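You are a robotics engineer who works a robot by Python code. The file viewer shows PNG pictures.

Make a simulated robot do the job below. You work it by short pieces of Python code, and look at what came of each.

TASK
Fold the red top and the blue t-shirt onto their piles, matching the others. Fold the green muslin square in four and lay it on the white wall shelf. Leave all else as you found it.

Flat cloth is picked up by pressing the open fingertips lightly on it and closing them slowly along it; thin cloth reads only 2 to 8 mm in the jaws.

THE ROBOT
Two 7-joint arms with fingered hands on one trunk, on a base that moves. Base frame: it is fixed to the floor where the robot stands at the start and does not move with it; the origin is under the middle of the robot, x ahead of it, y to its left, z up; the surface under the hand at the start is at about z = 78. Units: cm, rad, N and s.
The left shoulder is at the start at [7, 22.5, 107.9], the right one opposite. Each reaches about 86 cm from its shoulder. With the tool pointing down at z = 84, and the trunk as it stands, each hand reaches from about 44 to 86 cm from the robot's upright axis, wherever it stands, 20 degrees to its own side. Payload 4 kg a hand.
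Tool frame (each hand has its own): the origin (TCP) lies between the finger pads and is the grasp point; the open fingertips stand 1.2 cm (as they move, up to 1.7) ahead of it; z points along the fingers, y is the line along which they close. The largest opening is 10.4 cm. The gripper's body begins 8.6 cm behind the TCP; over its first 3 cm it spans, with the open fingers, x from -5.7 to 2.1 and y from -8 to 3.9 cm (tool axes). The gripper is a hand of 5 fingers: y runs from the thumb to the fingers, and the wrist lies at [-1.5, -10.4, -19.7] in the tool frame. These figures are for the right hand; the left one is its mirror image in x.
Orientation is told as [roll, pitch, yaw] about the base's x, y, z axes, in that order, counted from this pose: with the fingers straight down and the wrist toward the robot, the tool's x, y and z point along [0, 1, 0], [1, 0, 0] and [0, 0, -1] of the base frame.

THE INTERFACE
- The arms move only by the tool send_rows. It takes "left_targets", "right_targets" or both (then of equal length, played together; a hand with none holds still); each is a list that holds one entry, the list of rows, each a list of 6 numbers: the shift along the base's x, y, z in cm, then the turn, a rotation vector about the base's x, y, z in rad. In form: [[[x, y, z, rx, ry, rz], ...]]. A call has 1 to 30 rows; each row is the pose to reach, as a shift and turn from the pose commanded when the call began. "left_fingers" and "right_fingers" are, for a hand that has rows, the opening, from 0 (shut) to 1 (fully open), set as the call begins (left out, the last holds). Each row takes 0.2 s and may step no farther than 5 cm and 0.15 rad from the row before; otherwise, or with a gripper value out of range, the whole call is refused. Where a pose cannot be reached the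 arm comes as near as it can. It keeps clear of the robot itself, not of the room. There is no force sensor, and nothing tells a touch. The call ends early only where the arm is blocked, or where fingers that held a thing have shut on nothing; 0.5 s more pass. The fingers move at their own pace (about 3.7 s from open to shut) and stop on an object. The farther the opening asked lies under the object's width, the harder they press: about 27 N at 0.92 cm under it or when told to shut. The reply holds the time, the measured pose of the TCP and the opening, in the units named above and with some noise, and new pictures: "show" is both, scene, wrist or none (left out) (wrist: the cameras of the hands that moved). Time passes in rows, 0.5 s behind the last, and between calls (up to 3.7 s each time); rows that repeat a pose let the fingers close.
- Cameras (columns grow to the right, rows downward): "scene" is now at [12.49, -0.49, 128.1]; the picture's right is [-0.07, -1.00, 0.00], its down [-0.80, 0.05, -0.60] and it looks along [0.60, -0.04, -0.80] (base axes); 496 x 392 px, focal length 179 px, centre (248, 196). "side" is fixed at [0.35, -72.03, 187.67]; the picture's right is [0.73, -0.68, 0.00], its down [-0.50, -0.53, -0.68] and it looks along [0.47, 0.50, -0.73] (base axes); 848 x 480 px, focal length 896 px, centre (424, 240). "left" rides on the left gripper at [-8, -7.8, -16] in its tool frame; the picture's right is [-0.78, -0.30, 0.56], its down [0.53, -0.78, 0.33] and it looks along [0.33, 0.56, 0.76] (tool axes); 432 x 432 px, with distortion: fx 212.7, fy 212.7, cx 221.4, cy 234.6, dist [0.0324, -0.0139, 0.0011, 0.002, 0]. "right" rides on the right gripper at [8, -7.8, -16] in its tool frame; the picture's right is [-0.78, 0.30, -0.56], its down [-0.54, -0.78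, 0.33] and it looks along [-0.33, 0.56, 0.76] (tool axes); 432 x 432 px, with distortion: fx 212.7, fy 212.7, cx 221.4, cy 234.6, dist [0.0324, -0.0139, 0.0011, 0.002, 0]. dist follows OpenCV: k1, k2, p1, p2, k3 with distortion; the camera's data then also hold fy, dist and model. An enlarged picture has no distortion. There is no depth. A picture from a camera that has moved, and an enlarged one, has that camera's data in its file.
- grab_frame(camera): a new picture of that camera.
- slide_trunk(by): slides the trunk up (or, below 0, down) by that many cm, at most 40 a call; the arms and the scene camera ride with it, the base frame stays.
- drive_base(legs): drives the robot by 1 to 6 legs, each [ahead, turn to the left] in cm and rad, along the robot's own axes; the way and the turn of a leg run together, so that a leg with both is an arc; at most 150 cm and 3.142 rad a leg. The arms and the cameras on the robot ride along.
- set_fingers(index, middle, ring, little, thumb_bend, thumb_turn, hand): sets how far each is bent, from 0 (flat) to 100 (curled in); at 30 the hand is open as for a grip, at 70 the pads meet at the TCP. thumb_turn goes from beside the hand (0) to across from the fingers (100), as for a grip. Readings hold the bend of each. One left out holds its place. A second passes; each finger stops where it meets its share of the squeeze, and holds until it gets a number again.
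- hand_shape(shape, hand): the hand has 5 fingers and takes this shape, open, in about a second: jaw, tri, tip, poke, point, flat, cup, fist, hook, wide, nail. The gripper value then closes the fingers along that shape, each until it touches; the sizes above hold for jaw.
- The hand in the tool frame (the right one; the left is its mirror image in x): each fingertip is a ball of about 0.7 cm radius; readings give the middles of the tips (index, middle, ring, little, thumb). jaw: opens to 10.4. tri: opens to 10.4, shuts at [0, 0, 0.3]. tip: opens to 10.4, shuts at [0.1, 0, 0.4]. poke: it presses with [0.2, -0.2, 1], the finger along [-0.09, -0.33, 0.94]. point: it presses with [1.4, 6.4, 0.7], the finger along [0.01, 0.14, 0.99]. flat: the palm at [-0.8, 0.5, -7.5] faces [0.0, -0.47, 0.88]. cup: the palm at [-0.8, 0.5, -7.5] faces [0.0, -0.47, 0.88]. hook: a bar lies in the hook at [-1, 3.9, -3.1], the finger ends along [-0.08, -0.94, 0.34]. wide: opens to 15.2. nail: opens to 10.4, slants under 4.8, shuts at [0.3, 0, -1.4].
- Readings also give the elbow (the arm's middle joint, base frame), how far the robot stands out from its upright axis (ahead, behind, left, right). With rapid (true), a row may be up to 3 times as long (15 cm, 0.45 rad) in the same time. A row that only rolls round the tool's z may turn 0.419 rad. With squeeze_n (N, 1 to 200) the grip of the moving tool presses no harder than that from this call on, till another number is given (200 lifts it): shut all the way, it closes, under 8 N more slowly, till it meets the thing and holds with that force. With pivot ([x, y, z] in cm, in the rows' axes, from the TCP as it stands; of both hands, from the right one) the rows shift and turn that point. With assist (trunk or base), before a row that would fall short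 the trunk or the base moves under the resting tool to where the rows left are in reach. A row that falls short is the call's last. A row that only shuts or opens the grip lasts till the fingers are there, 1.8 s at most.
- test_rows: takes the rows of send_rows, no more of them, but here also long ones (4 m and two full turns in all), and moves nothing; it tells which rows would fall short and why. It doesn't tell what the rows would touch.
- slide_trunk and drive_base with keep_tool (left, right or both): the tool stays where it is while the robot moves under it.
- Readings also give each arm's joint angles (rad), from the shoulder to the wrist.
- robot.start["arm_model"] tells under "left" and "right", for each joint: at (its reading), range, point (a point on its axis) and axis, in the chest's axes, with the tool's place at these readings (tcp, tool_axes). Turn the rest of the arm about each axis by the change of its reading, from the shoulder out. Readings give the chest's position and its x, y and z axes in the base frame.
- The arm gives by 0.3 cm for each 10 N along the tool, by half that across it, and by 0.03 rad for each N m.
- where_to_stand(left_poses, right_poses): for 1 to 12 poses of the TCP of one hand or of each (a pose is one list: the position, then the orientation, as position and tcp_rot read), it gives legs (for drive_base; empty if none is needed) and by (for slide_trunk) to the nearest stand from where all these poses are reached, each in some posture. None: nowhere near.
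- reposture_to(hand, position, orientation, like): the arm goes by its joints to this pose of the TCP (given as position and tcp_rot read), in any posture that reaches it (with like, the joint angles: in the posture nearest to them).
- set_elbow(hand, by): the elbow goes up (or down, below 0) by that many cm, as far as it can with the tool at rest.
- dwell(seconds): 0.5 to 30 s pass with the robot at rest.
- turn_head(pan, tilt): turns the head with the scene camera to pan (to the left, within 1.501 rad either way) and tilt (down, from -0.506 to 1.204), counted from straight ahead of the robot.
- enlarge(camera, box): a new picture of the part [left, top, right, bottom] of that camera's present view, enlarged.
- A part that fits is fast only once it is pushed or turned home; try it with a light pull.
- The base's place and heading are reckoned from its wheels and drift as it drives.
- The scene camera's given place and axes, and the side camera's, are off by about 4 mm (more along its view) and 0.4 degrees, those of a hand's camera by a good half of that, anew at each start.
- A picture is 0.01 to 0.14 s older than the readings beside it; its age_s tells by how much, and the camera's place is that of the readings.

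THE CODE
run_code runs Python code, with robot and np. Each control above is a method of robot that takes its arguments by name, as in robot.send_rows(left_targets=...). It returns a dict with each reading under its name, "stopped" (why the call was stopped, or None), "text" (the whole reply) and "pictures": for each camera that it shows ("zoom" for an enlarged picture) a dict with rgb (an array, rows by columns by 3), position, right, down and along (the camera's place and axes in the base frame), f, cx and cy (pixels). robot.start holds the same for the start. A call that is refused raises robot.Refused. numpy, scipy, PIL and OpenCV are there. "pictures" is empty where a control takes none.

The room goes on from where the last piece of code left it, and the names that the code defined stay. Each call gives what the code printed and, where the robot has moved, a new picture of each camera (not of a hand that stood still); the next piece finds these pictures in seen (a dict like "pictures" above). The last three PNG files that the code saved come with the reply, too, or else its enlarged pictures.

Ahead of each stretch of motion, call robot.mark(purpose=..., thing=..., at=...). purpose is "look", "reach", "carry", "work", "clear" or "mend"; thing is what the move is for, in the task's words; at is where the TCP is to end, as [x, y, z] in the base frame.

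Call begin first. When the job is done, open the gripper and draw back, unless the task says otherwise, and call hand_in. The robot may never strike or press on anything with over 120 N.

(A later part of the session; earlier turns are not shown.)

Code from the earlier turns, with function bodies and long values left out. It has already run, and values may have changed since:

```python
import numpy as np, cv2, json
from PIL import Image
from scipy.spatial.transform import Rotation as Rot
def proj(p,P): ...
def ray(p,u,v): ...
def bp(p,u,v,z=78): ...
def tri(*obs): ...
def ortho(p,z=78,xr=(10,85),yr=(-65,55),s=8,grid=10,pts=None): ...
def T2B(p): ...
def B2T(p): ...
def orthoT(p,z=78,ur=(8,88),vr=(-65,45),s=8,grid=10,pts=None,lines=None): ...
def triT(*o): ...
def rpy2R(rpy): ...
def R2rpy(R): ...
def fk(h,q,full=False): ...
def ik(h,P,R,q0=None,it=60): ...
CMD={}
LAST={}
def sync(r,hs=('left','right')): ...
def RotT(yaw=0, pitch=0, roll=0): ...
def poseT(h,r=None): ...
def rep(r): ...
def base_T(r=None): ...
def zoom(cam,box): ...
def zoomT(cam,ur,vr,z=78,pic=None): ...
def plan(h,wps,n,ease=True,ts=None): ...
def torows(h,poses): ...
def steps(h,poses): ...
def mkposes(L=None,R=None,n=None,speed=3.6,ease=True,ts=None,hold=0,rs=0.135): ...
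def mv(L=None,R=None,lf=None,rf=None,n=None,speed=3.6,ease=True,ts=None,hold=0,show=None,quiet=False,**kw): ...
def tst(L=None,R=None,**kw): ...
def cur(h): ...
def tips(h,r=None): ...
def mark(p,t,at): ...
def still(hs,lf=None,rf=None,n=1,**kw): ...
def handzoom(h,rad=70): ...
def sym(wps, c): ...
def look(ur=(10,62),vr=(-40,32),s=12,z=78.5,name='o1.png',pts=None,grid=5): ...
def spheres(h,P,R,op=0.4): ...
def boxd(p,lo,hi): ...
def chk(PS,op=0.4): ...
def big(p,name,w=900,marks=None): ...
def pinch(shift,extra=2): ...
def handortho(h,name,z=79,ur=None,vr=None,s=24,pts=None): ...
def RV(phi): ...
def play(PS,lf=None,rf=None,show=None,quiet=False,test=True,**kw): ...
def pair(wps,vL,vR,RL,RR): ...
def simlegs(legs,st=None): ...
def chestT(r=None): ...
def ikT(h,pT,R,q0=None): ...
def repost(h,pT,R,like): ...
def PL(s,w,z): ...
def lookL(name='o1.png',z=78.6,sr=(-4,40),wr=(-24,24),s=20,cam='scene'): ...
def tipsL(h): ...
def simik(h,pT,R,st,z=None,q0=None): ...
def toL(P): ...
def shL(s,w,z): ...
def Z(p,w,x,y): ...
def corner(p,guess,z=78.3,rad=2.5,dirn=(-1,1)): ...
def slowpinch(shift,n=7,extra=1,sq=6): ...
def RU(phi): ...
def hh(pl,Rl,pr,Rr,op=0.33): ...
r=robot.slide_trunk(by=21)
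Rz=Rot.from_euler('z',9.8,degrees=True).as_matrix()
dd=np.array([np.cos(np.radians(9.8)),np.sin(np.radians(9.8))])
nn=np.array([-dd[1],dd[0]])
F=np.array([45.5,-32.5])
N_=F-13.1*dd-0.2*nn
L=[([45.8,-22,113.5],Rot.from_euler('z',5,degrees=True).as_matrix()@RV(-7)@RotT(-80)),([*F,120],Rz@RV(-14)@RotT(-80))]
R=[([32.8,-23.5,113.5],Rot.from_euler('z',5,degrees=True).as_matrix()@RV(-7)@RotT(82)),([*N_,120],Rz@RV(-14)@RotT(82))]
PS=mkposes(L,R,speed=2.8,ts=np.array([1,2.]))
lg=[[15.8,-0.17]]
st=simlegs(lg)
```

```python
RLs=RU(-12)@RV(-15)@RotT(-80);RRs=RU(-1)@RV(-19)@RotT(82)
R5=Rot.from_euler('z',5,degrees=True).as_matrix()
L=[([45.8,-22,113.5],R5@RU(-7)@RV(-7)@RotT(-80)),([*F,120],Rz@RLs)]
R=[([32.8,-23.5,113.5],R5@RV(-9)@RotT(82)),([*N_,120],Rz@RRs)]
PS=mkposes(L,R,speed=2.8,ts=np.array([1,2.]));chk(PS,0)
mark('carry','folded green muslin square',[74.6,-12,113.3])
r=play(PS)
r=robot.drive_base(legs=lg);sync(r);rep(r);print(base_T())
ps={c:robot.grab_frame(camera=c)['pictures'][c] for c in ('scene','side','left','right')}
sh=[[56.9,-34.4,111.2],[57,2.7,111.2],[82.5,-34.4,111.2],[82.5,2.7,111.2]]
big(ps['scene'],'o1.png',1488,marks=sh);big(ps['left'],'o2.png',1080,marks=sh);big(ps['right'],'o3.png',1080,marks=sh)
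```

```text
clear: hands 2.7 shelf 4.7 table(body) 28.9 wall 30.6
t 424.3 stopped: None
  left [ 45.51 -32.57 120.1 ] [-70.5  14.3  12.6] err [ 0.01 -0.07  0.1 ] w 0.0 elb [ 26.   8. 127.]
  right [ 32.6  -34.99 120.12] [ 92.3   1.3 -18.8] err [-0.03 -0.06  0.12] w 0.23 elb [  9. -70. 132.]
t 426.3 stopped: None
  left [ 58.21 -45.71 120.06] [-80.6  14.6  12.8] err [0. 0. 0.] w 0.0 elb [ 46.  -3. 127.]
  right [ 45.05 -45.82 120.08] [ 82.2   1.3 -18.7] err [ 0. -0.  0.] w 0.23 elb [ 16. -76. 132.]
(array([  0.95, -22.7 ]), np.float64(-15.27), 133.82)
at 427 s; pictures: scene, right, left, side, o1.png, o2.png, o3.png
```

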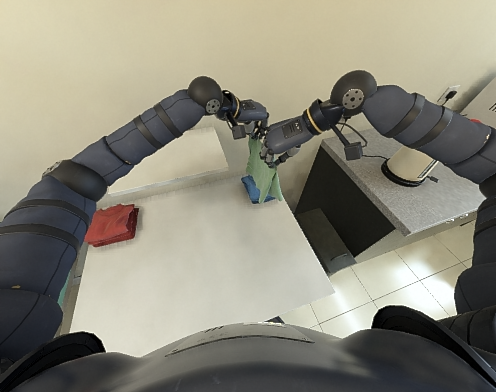

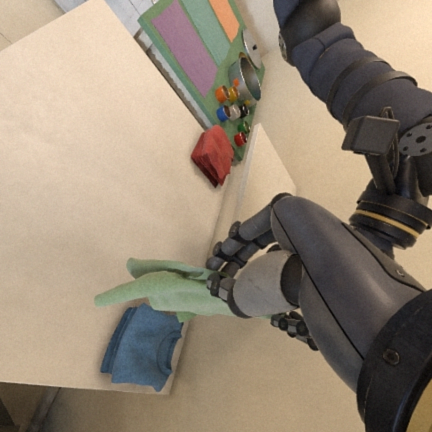

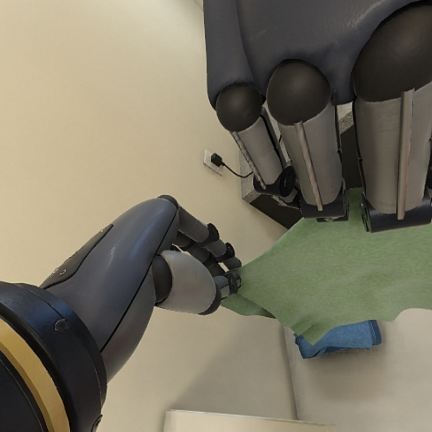

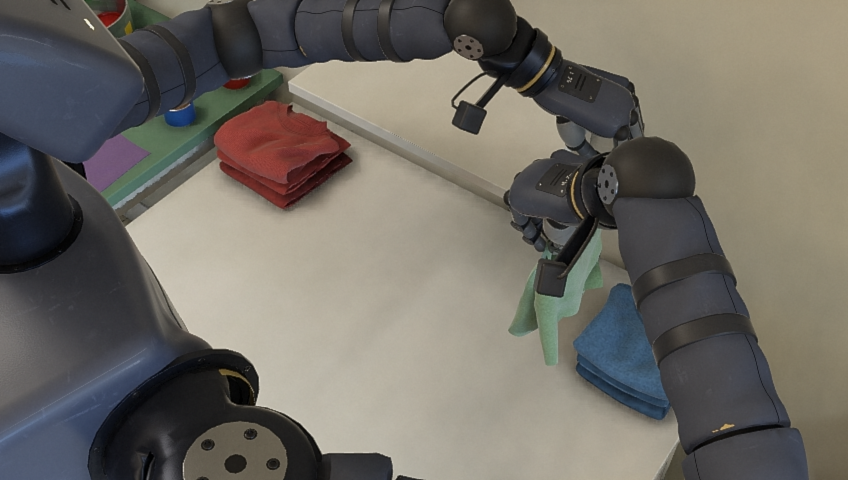

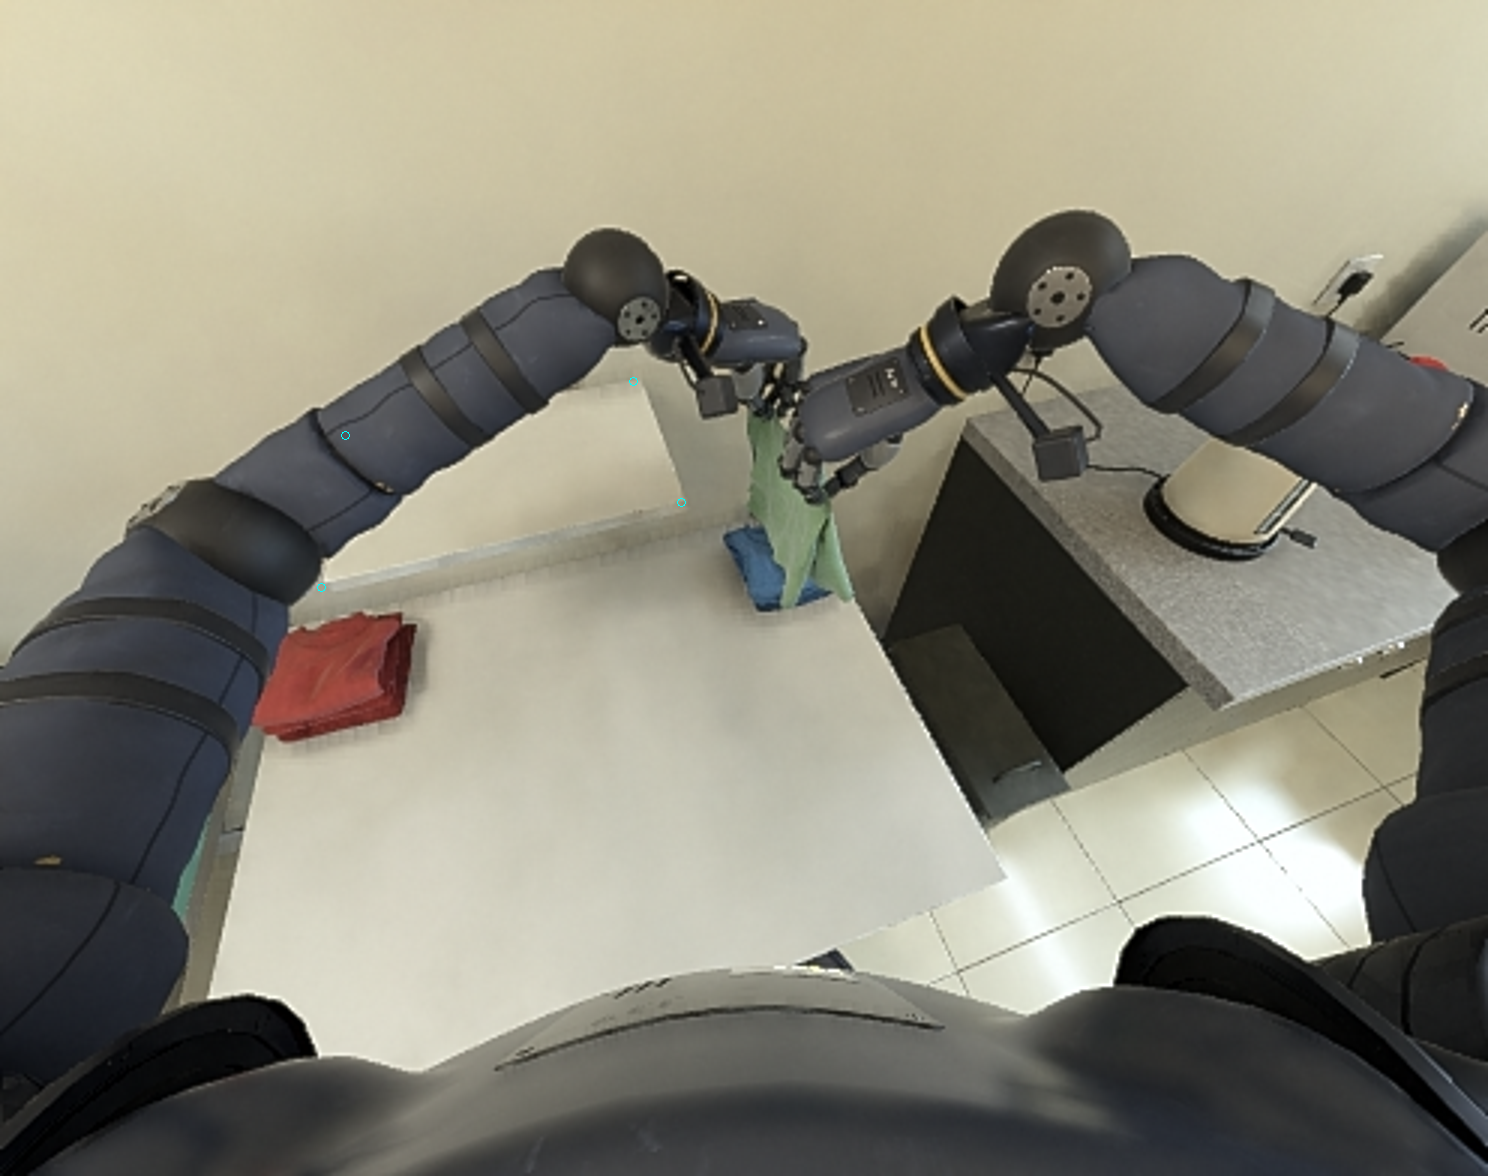

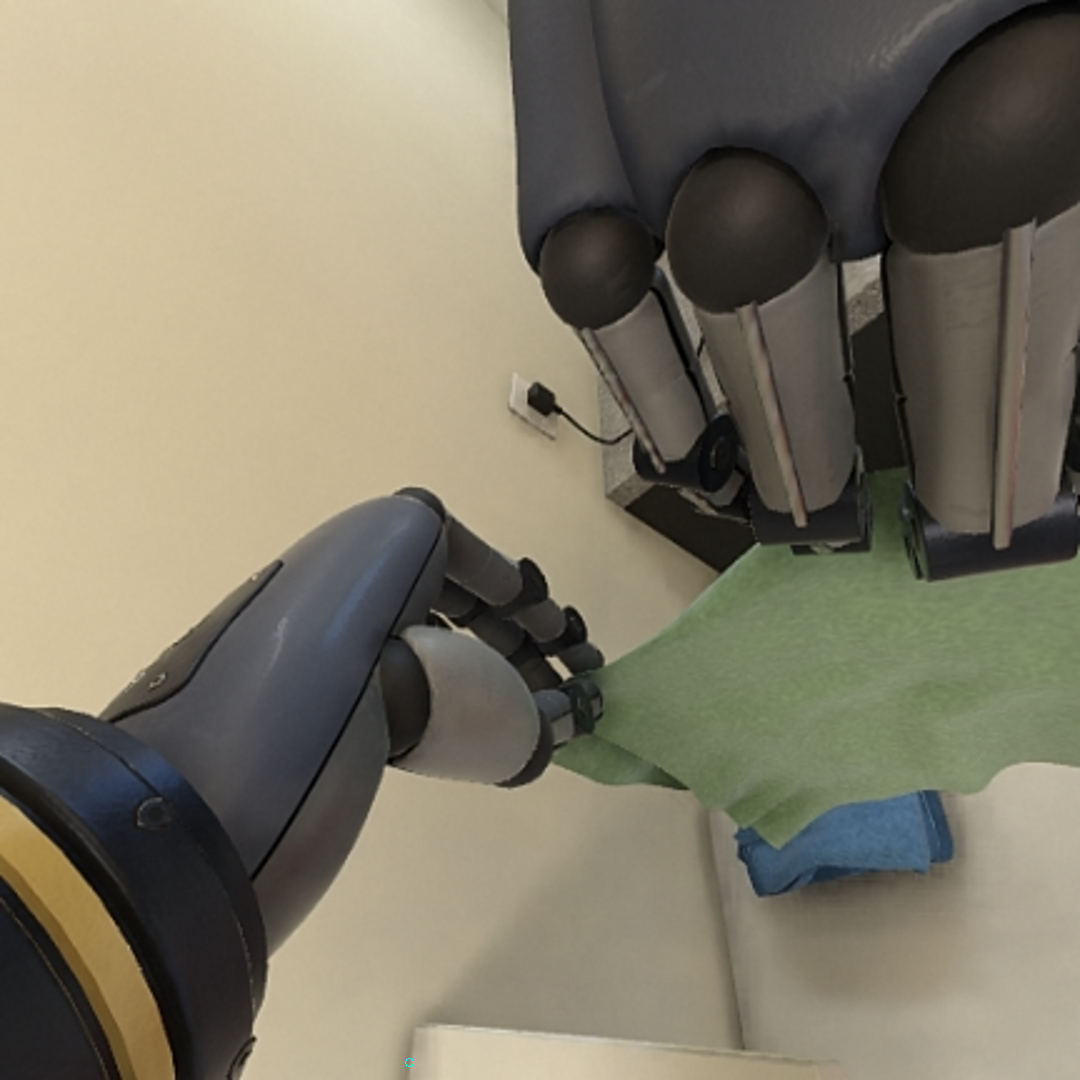

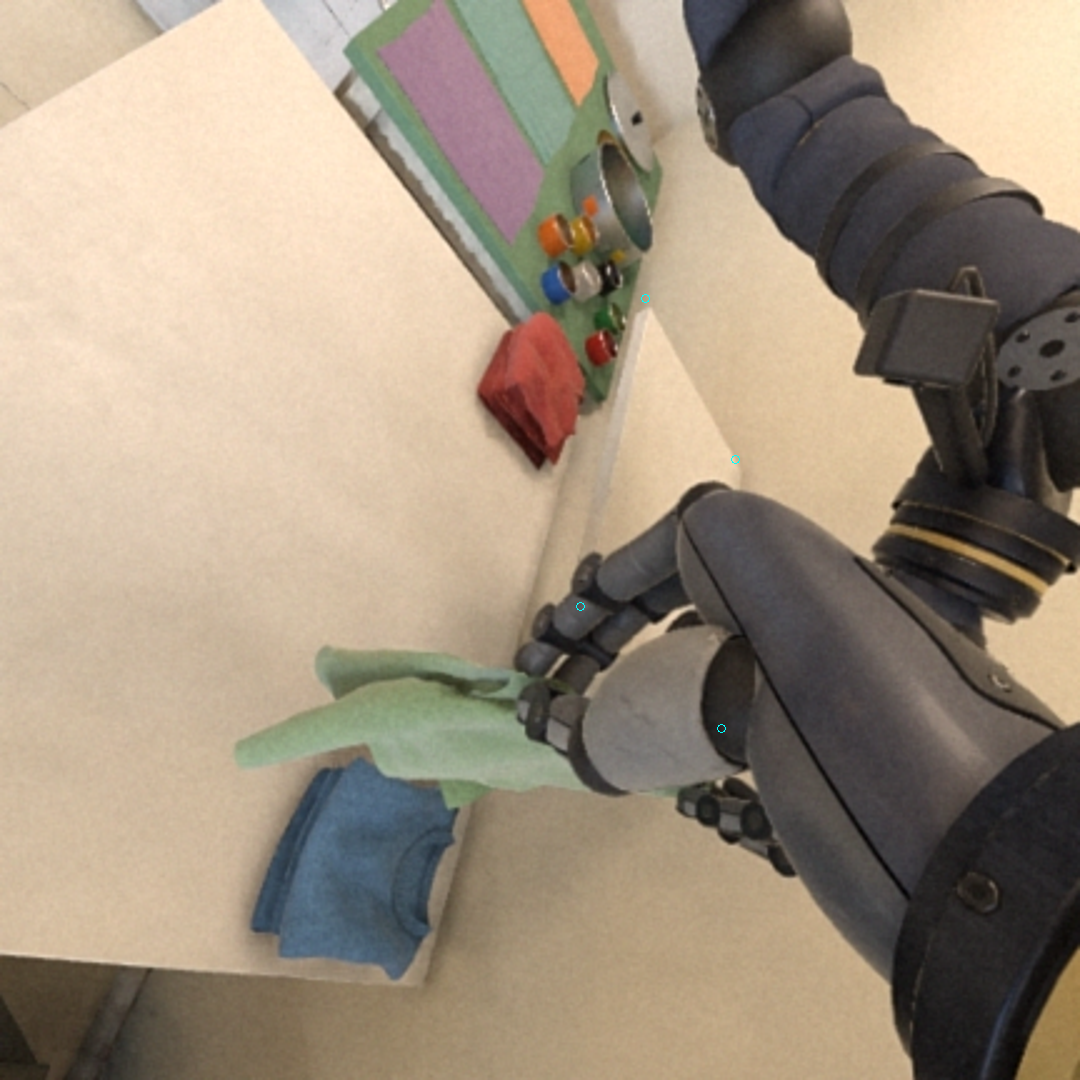

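```python
R_,L_,S_,D_=ps['right'],ps['left'],ps['scene'],ps['side']
print('left flap fold corner',triT((S_,788/3,605/3),(R_,322/2.5,655/2.5)))
print('right flap fold corner',triT((S_,850/3,600/3),(R_,238/2.5,755/2.5)))
print('shelf far right',triT((S_,642/3,378/3),(L_,417/2.5,1025/2.5)))
print('shelf near left',triT((S_,325/3,583/3),(R_,649/2.5,310/2.5)))
print('far corners',[B2T(bp(L_,779/2.5,845/2.5,z)).round(1) for z in (102,104)])
print(B2T(bp(S_,685/3,503/3,111.2)).round(1),B2T(bp(L_,417/2.5,1025/2.5,111.2)).round(1),B2T(bp(L_,800/2.5,1058/2.5,111.2)).round(1))
print(LAST['r']['left_fingertips'],LAST['r']['right_fingertips'])
big(handzoom('left',60),'o1.png',700);big(handzoom('right',60),'o2.png',700);big(zoom('scene',[235,120,305,210]),'o3.png',700)
```

```text
left flap fold corner (array([ 44.7 , -43.11, 103.31]), [0.09, 0.09])
right flap fold corner (array([ 42.21, -49.46, 104.85]), [0.02, 0.02])
shelf far right (array([ 86.25, -36.04, 109.07]), [0.13, 0.13])
shelf near left (array([ 58.15,   2.72, 110.85]), [0.18, 0.18])
far corners [array([ 61.4, -43.7, 102. ]), array([ 60.3, -43.3, 104. ])]
[ 56.7 -34.8 111.2] [ 82.1 -36.1 111.2] [ 57.3 -35.7 111.2]
[[-0.78, 0.8, 0.43], [1.12, 0.66, 0.46], [2.87, 0.08, -0.01], [4.2, 0.33, -1.26], [-0.06, -0.59, 0.19]] [[0.6, 0.69, 0.38], [-1.08, 0.73, 0.41], [-2.82, 0.23, 0.11], [-4.31, 0.29, -1.25], [-0.1, -0.59, 0.15]]
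at 429 s; pictures: o1.png, o2.png, o3.png
```

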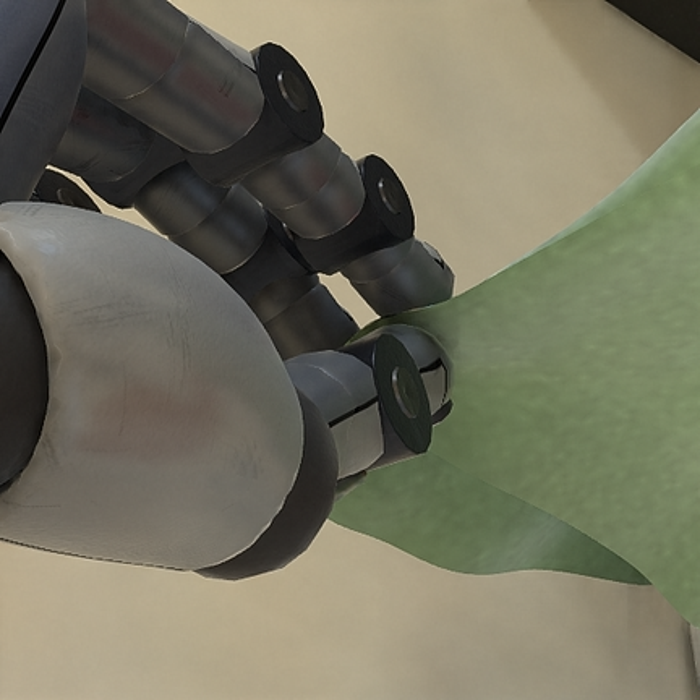

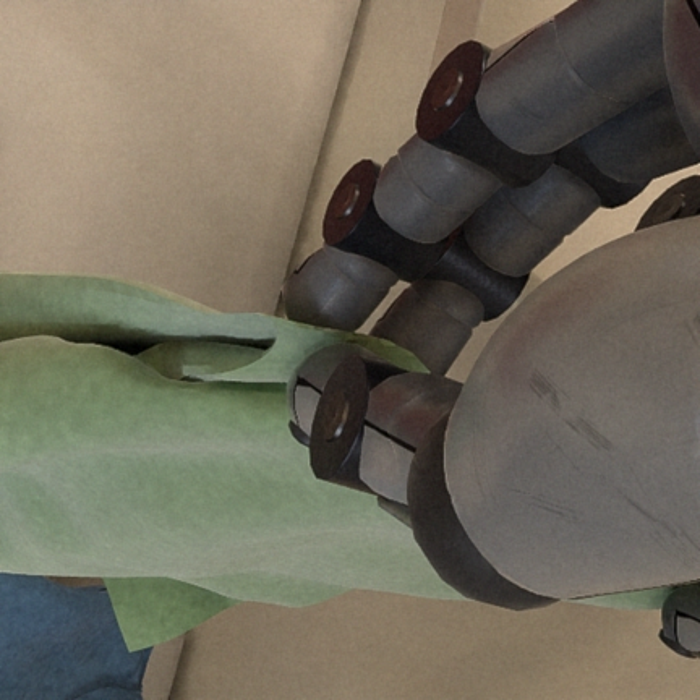

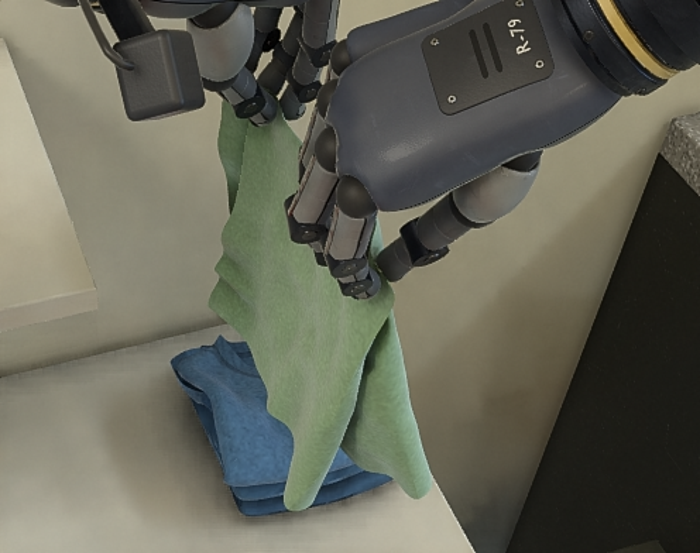

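```python
wp=[(68.5,-43.5,119.6),(74.0,-41.0,118.8),(74.5,-34,117.0),(74.8,-22,115.2),(75.1,-10.5,114.2)]
L=[([u,v,z],RLs) for u,v,z in wp];R=[([u-13.2,v+0.3,z],RRs) for u,v,z in wp]
PS=mkposes(L,R,speed=2.4);chk(PS,0);tst(L,R,speed=2.4)
tst(L+[([75.1,-8.5,113],RLs)],R+[([61.9,-8.2,113],RRs)])
```

```text
clear: hands 2.2 shelf 1.7 table(body) 37.3 wall 3.6
25 rows: every row is in reach
18 rows: every row is in reach
at 429 s; pictures: scene, side
```

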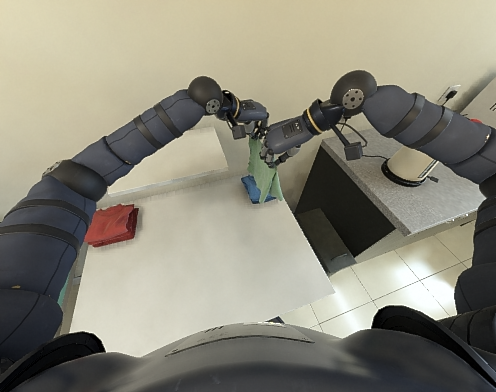

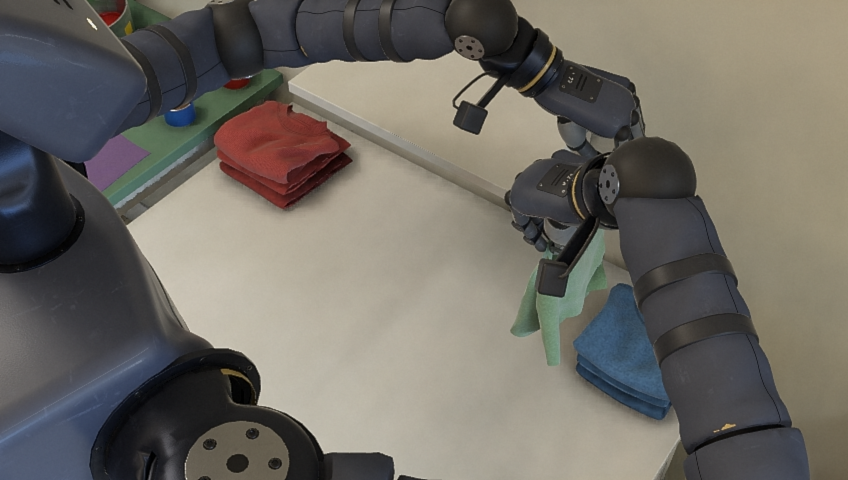

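```python
r=play(PS)
big(zoomT('scene',(54,84),(-38,2),z=111),'o1.png',1000)
big(zoom('side',[280,0,640,220]),'o2.png',1100)
big(robot.grab_frame(camera='right')['pictures']['right'],'o3.png',900)
```

```text
t 434.8 stopped: None
  left [ 75.02 -10.46 114.21] [-80.1  14.6  12.7] err [-0.08  0.04  0.01] w 0.0 elb [ 41.  14. 125.]
  right [ 61.83 -10.12 114.21] [ 82.3   1.6 -19.1] err [-0.07  0.08  0.01] w 0.23 elb [ 35. -43. 132.]
at 435 s; pictures: scene, right, left, side, o1.png, o2.png, o3.png
```

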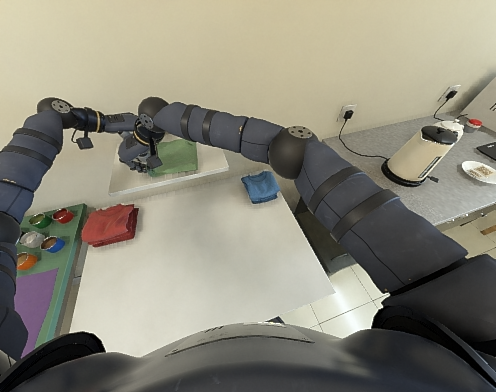

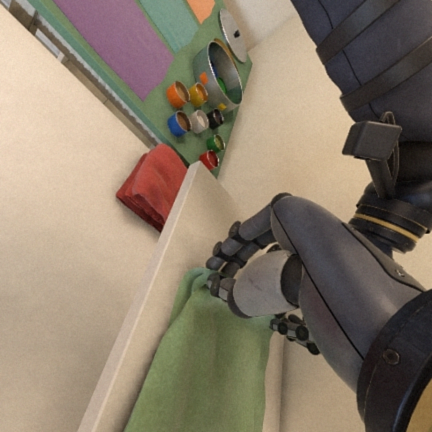

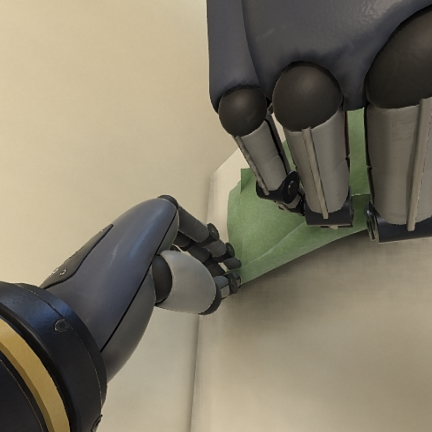

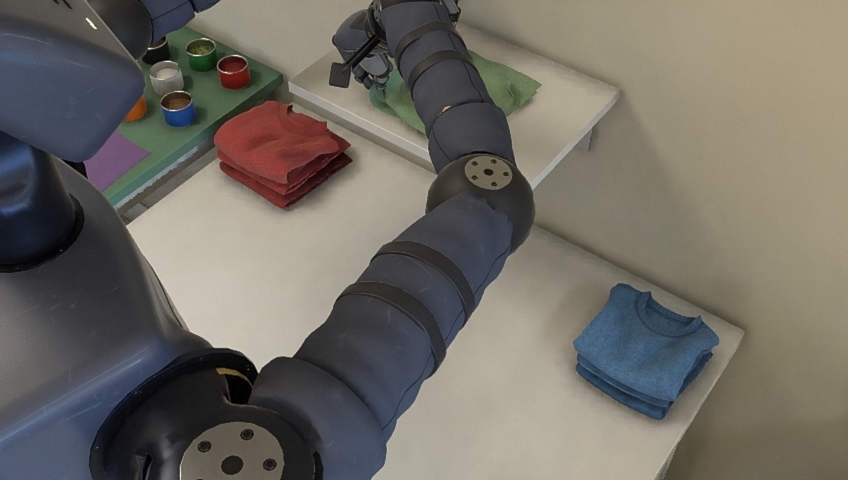

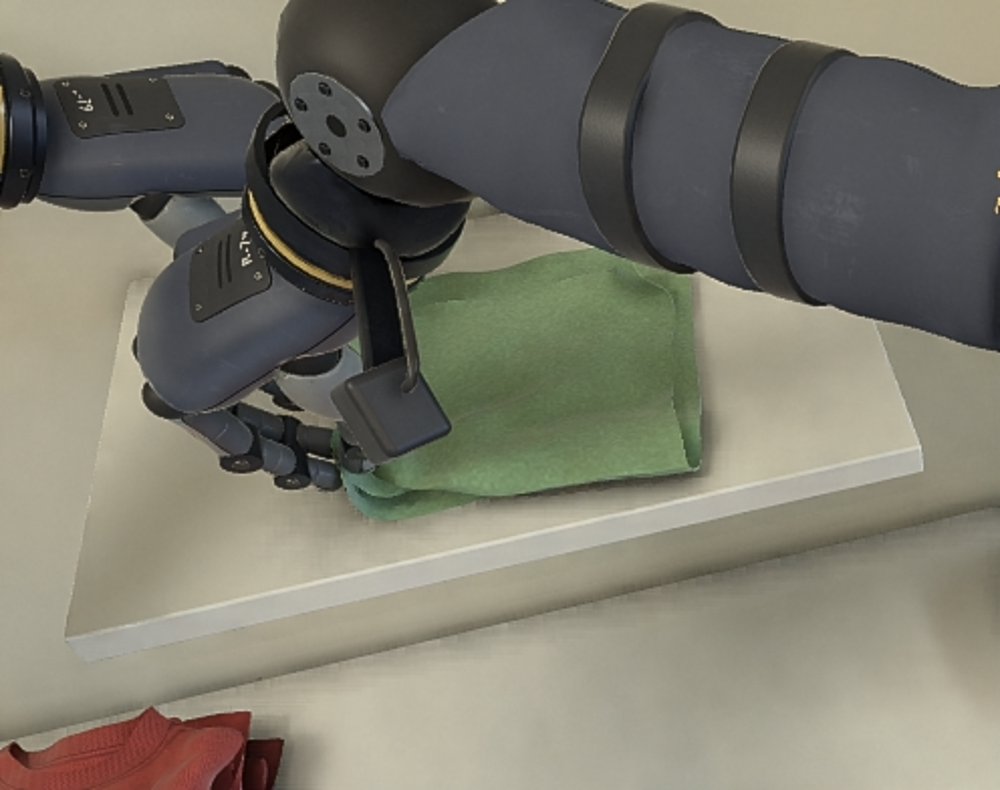

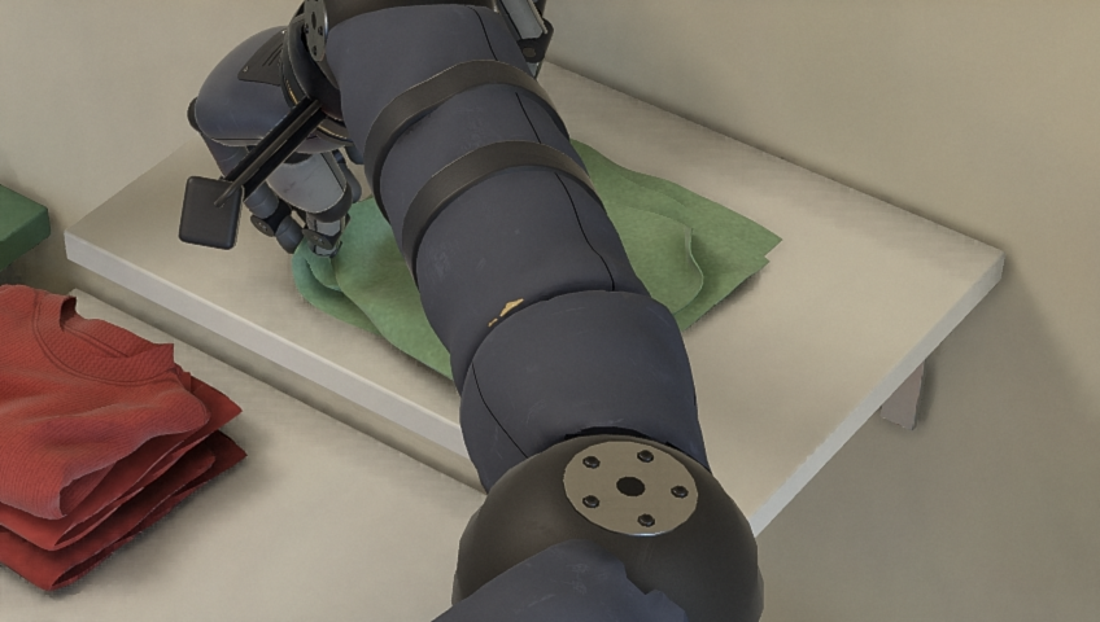

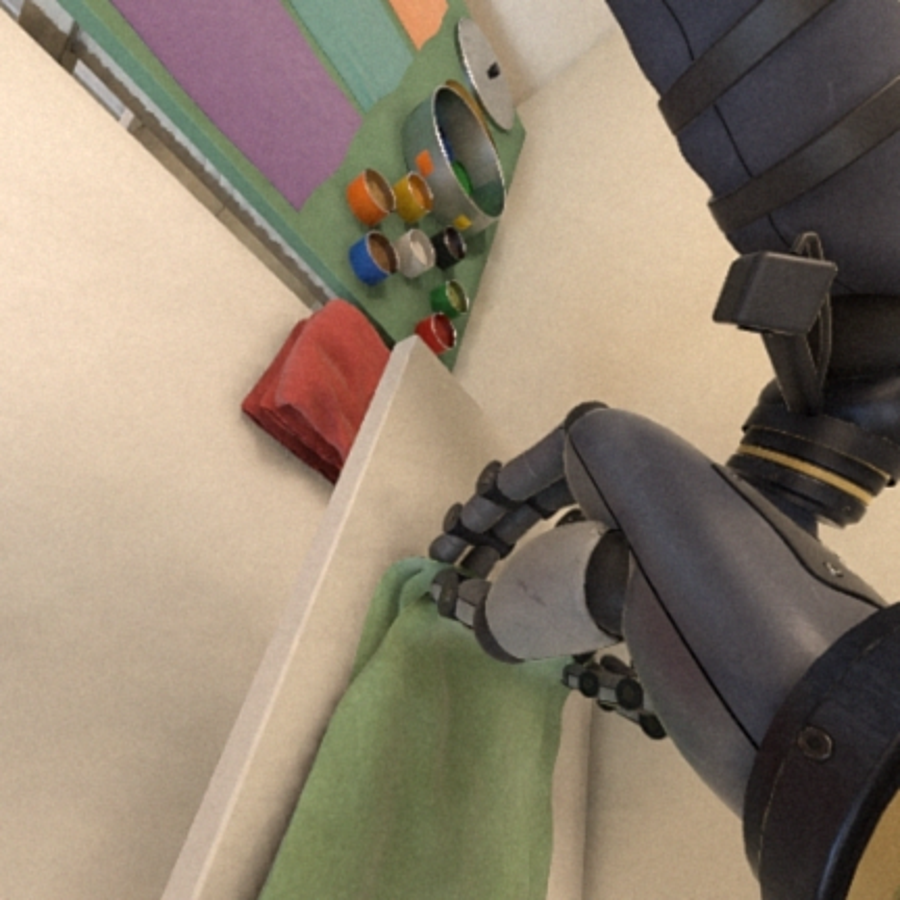

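```python
L=[([75.2,-8.8,113.3],RLs)];R=[([62.0,-8.5,113.3],RRs)]
PS=mkposes(L,R,n=3,ease=False);chk(PS,0);r=play(PS,quiet=True)
mark('clear','folded green muslin square',[66,4,122])
L=[([75.2,-8.5,113.6],RLs),([74.8,-7.6,116.5],RLs),([70,-1,120],RU(-8)@RV(-12)@RotT(-68))]
R=[([62.0,-8.2,113.6],RRs),([61.6,-8.0,116.8],RRs),([54,-14,121],RV(-14)@RotT(70))]
PS=mkposes(L,R,n=11,ease=False,ts=np.array([4,6.5,11]));chk(PS,0.28);tst(L,R)
r=play(PS,lf=0.28,rf=0.28,squeeze_n=12)
big(zoomT('scene',(54,84),(-38,2),z=111),'o1.png',1000)
big(zoom('side',[280,0,640,220]),'o2.png',1100)
big(robot.grab_frame(camera='left')['pictures']['left'],'o3.png',900)
```

```text
clear: hands 2.2 shelf 0.8 table(body) 36.4 wall 3.5
clear: hands 2.2 shelf 0.5 table(body) 36.2 wall 3.4
7 rows: every row is in reach
t 439.9 stopped: None
  left [ 69.83  -1.   120.14] [-68.1  12.1   8.4] err [-0.17  0.    0.14] w 2.83 elb [ 35.  21. 128.]
  right [ 53.88 -14.02 121.11] [ 70.5   4.5 -13.3] err [-0.12 -0.02  0.11] w 2.94 elb [ 34. -52. 138.]
at 440 s; pictures: scene, right, left, side, o1.png, o2.png, o3.png
```

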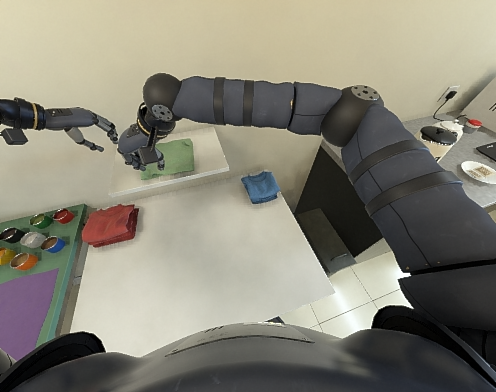

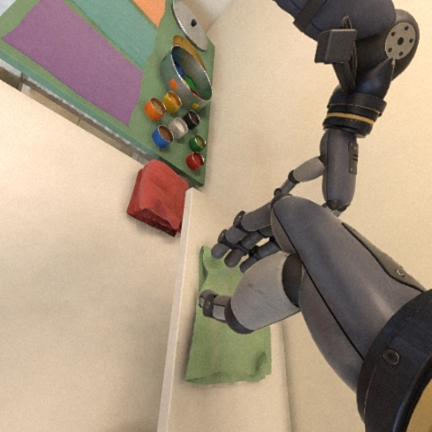

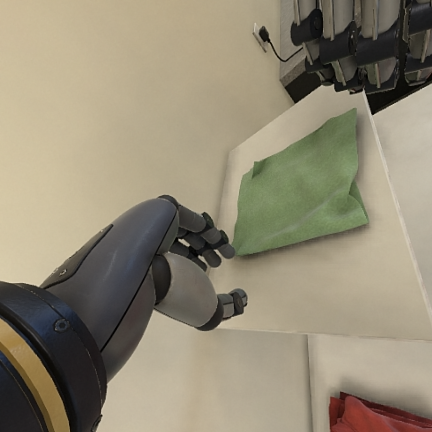

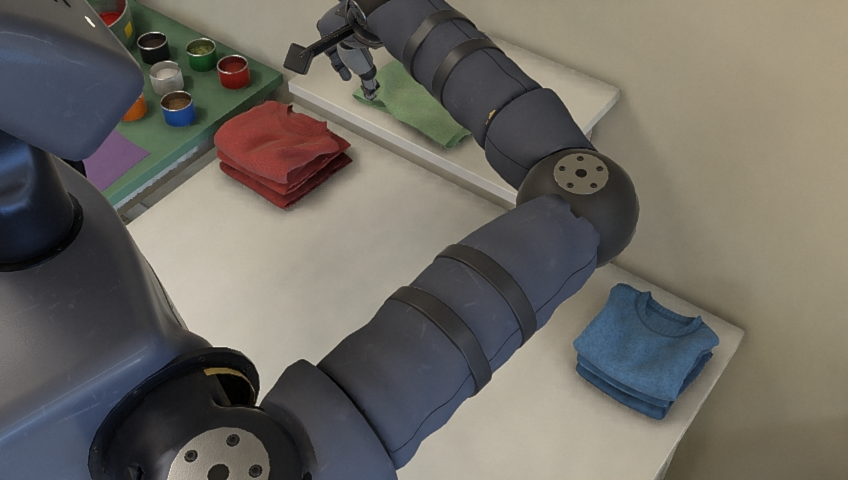

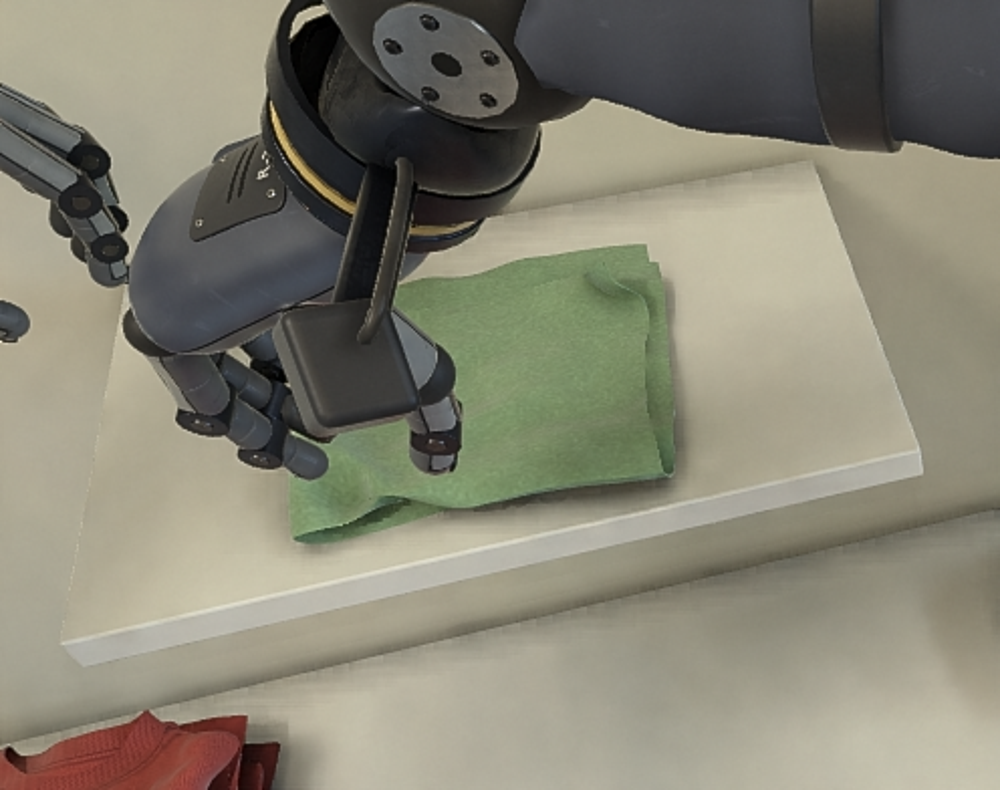

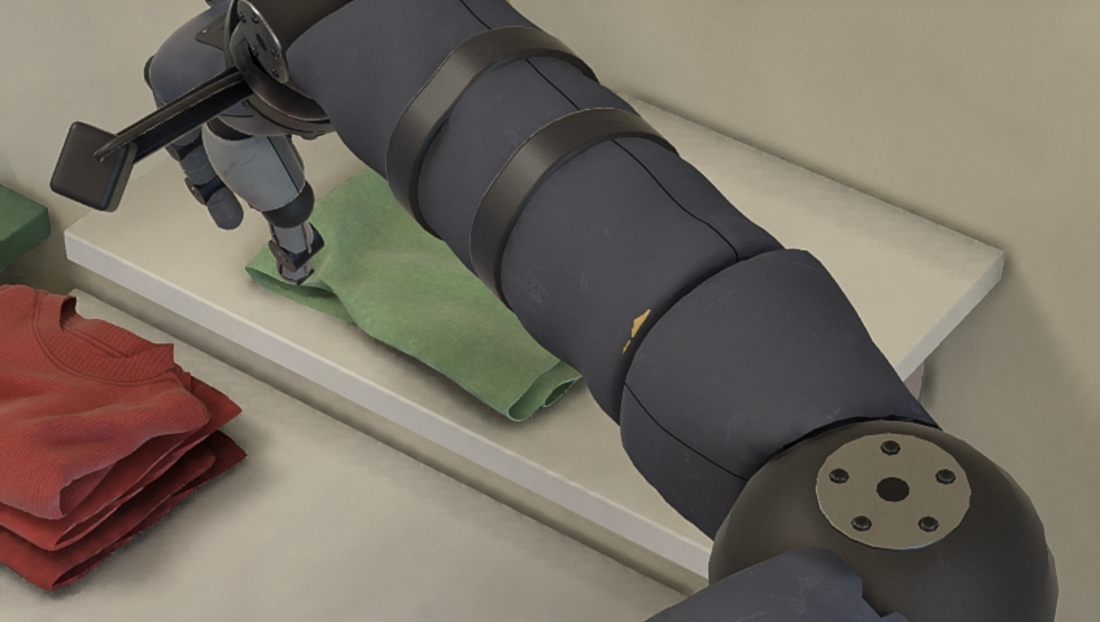

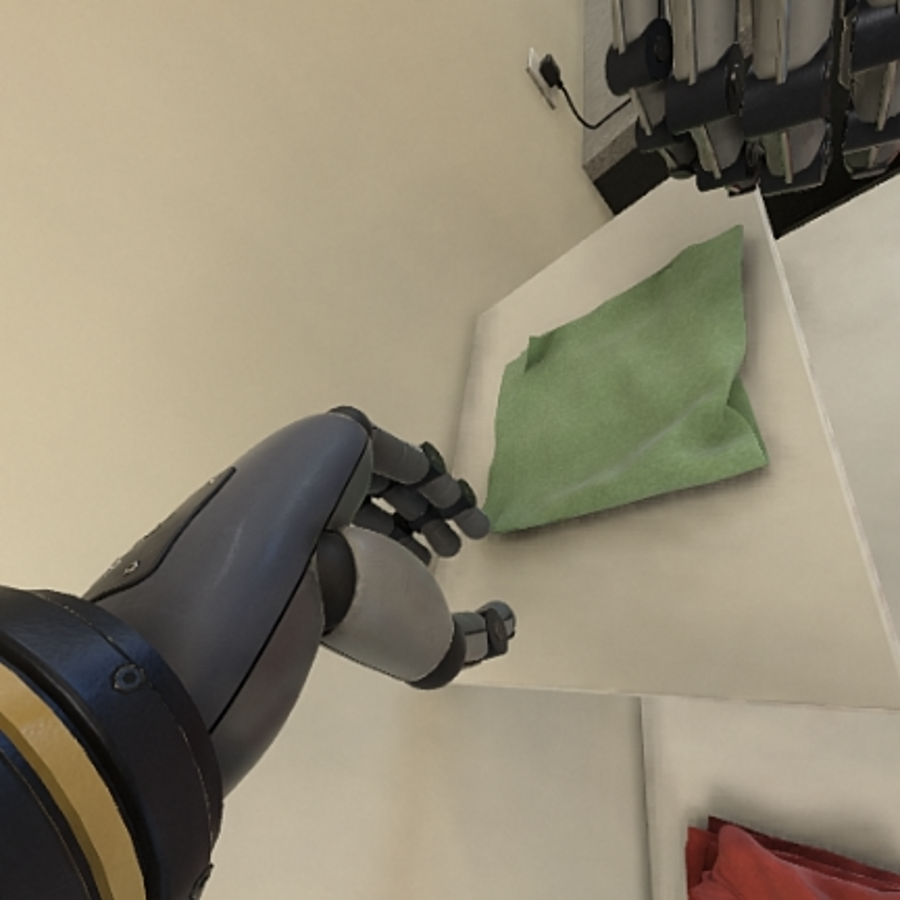

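```python
zl=zoom('left',[215,95,380,265]);zs=zoomT('scene',(56,82),(-30,-3),z=111);zr=zoom('right',[170,290,290,400])
I=Image.new('RGB',(1680,840))
for i,p in enumerate((zl,zs)): I.paste(orthoT(p,z=111.6,ur=(55,83),vr=(-30,-2),s=30,grid=5),(840*i,0))
I.save('o1.png');big(zr,'o2.png',1000);big(zl,'o3.png',1000)
```

```text
at 440 s; pictures: o1.png, o2.png, o3.png
```

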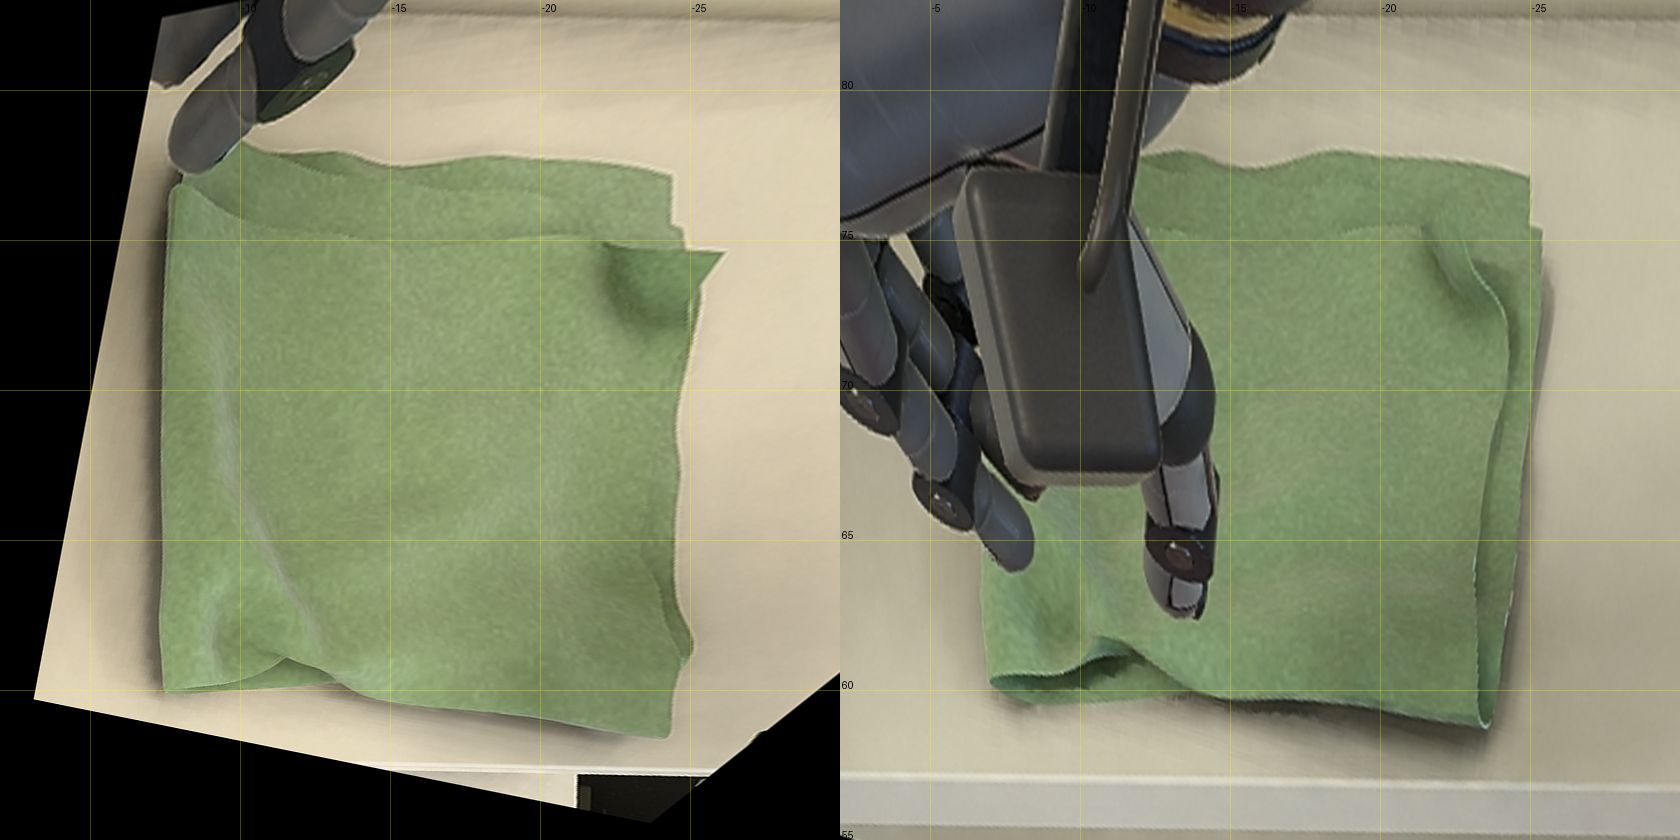

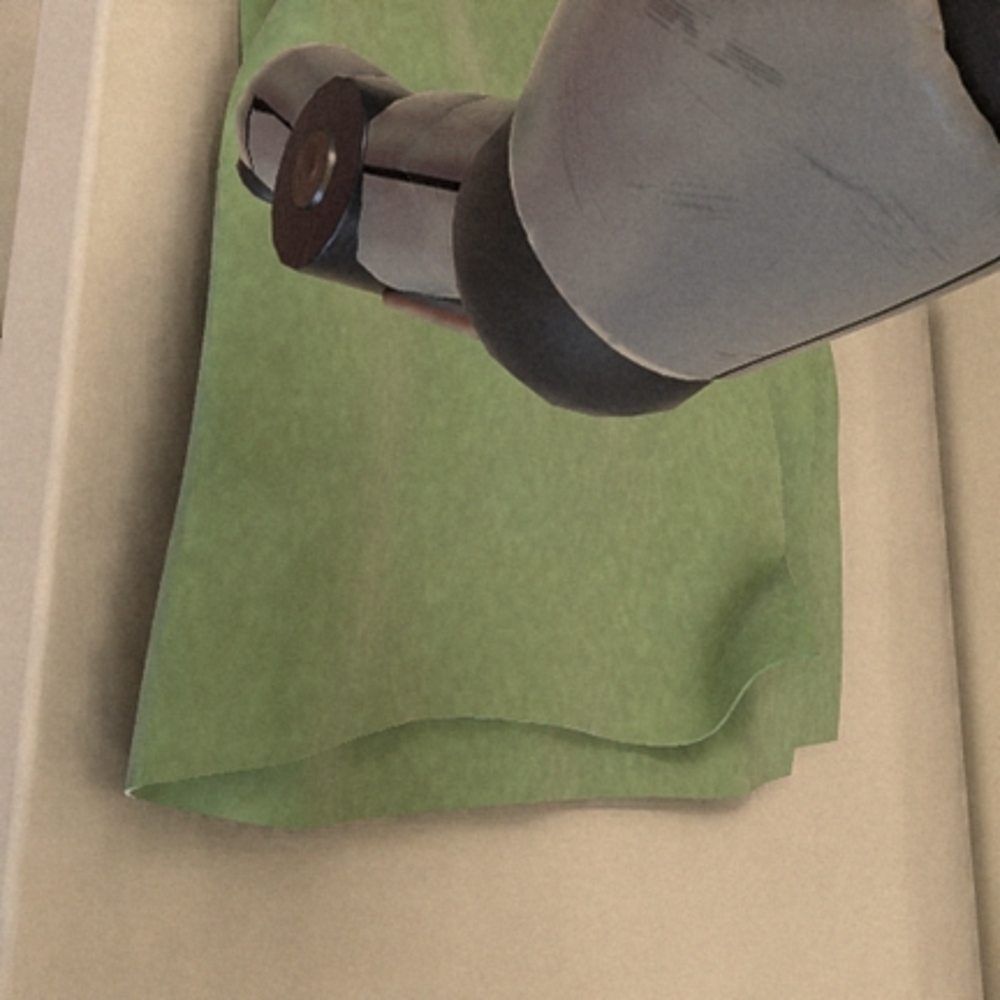

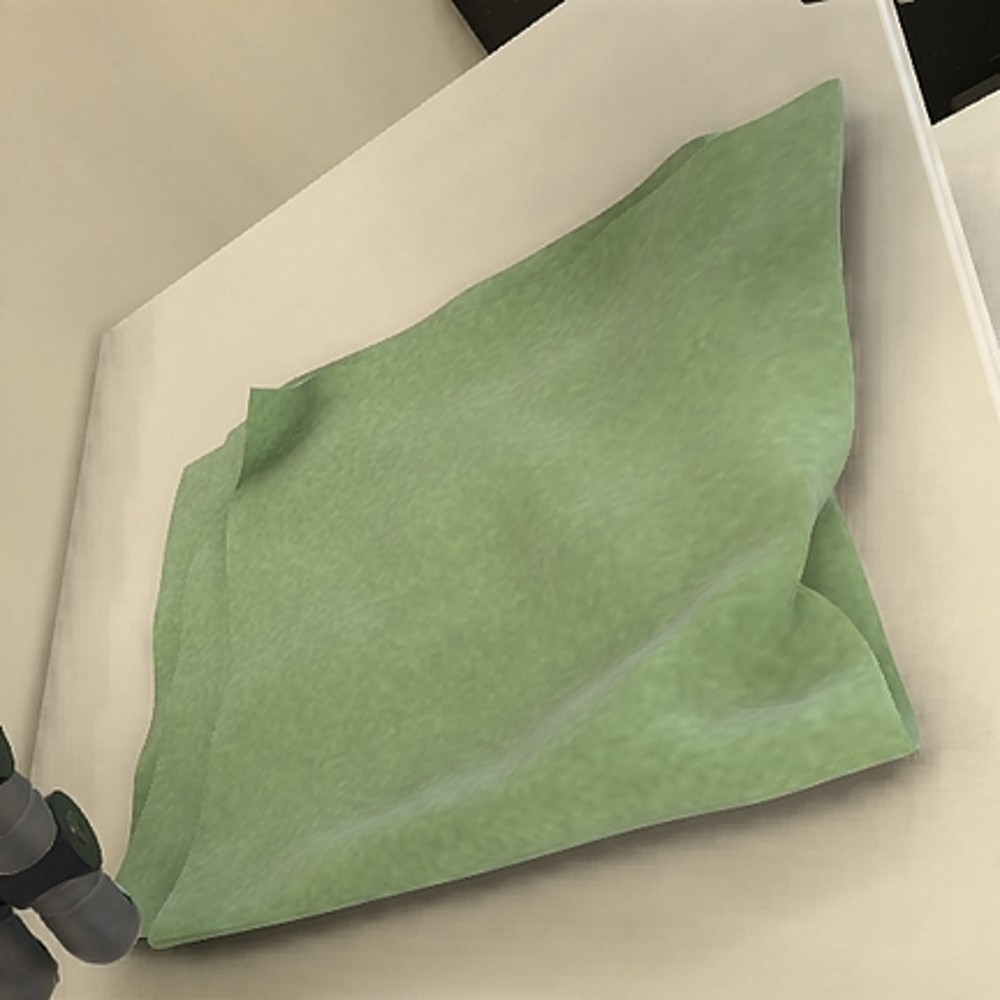

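```python
zs3=zoom('scene',[178,158,204,180]);big(zs3,'o1.png',800)
zd=zoom('side',[420,105,490,160]);big(zd,'o2.png',900)
zl3=zoom('left',[315,95,385,165]);big(zl3,'o3.png',800)
```

```text
at 440 s; pictures: o1.png, o2.png, o3.png
```

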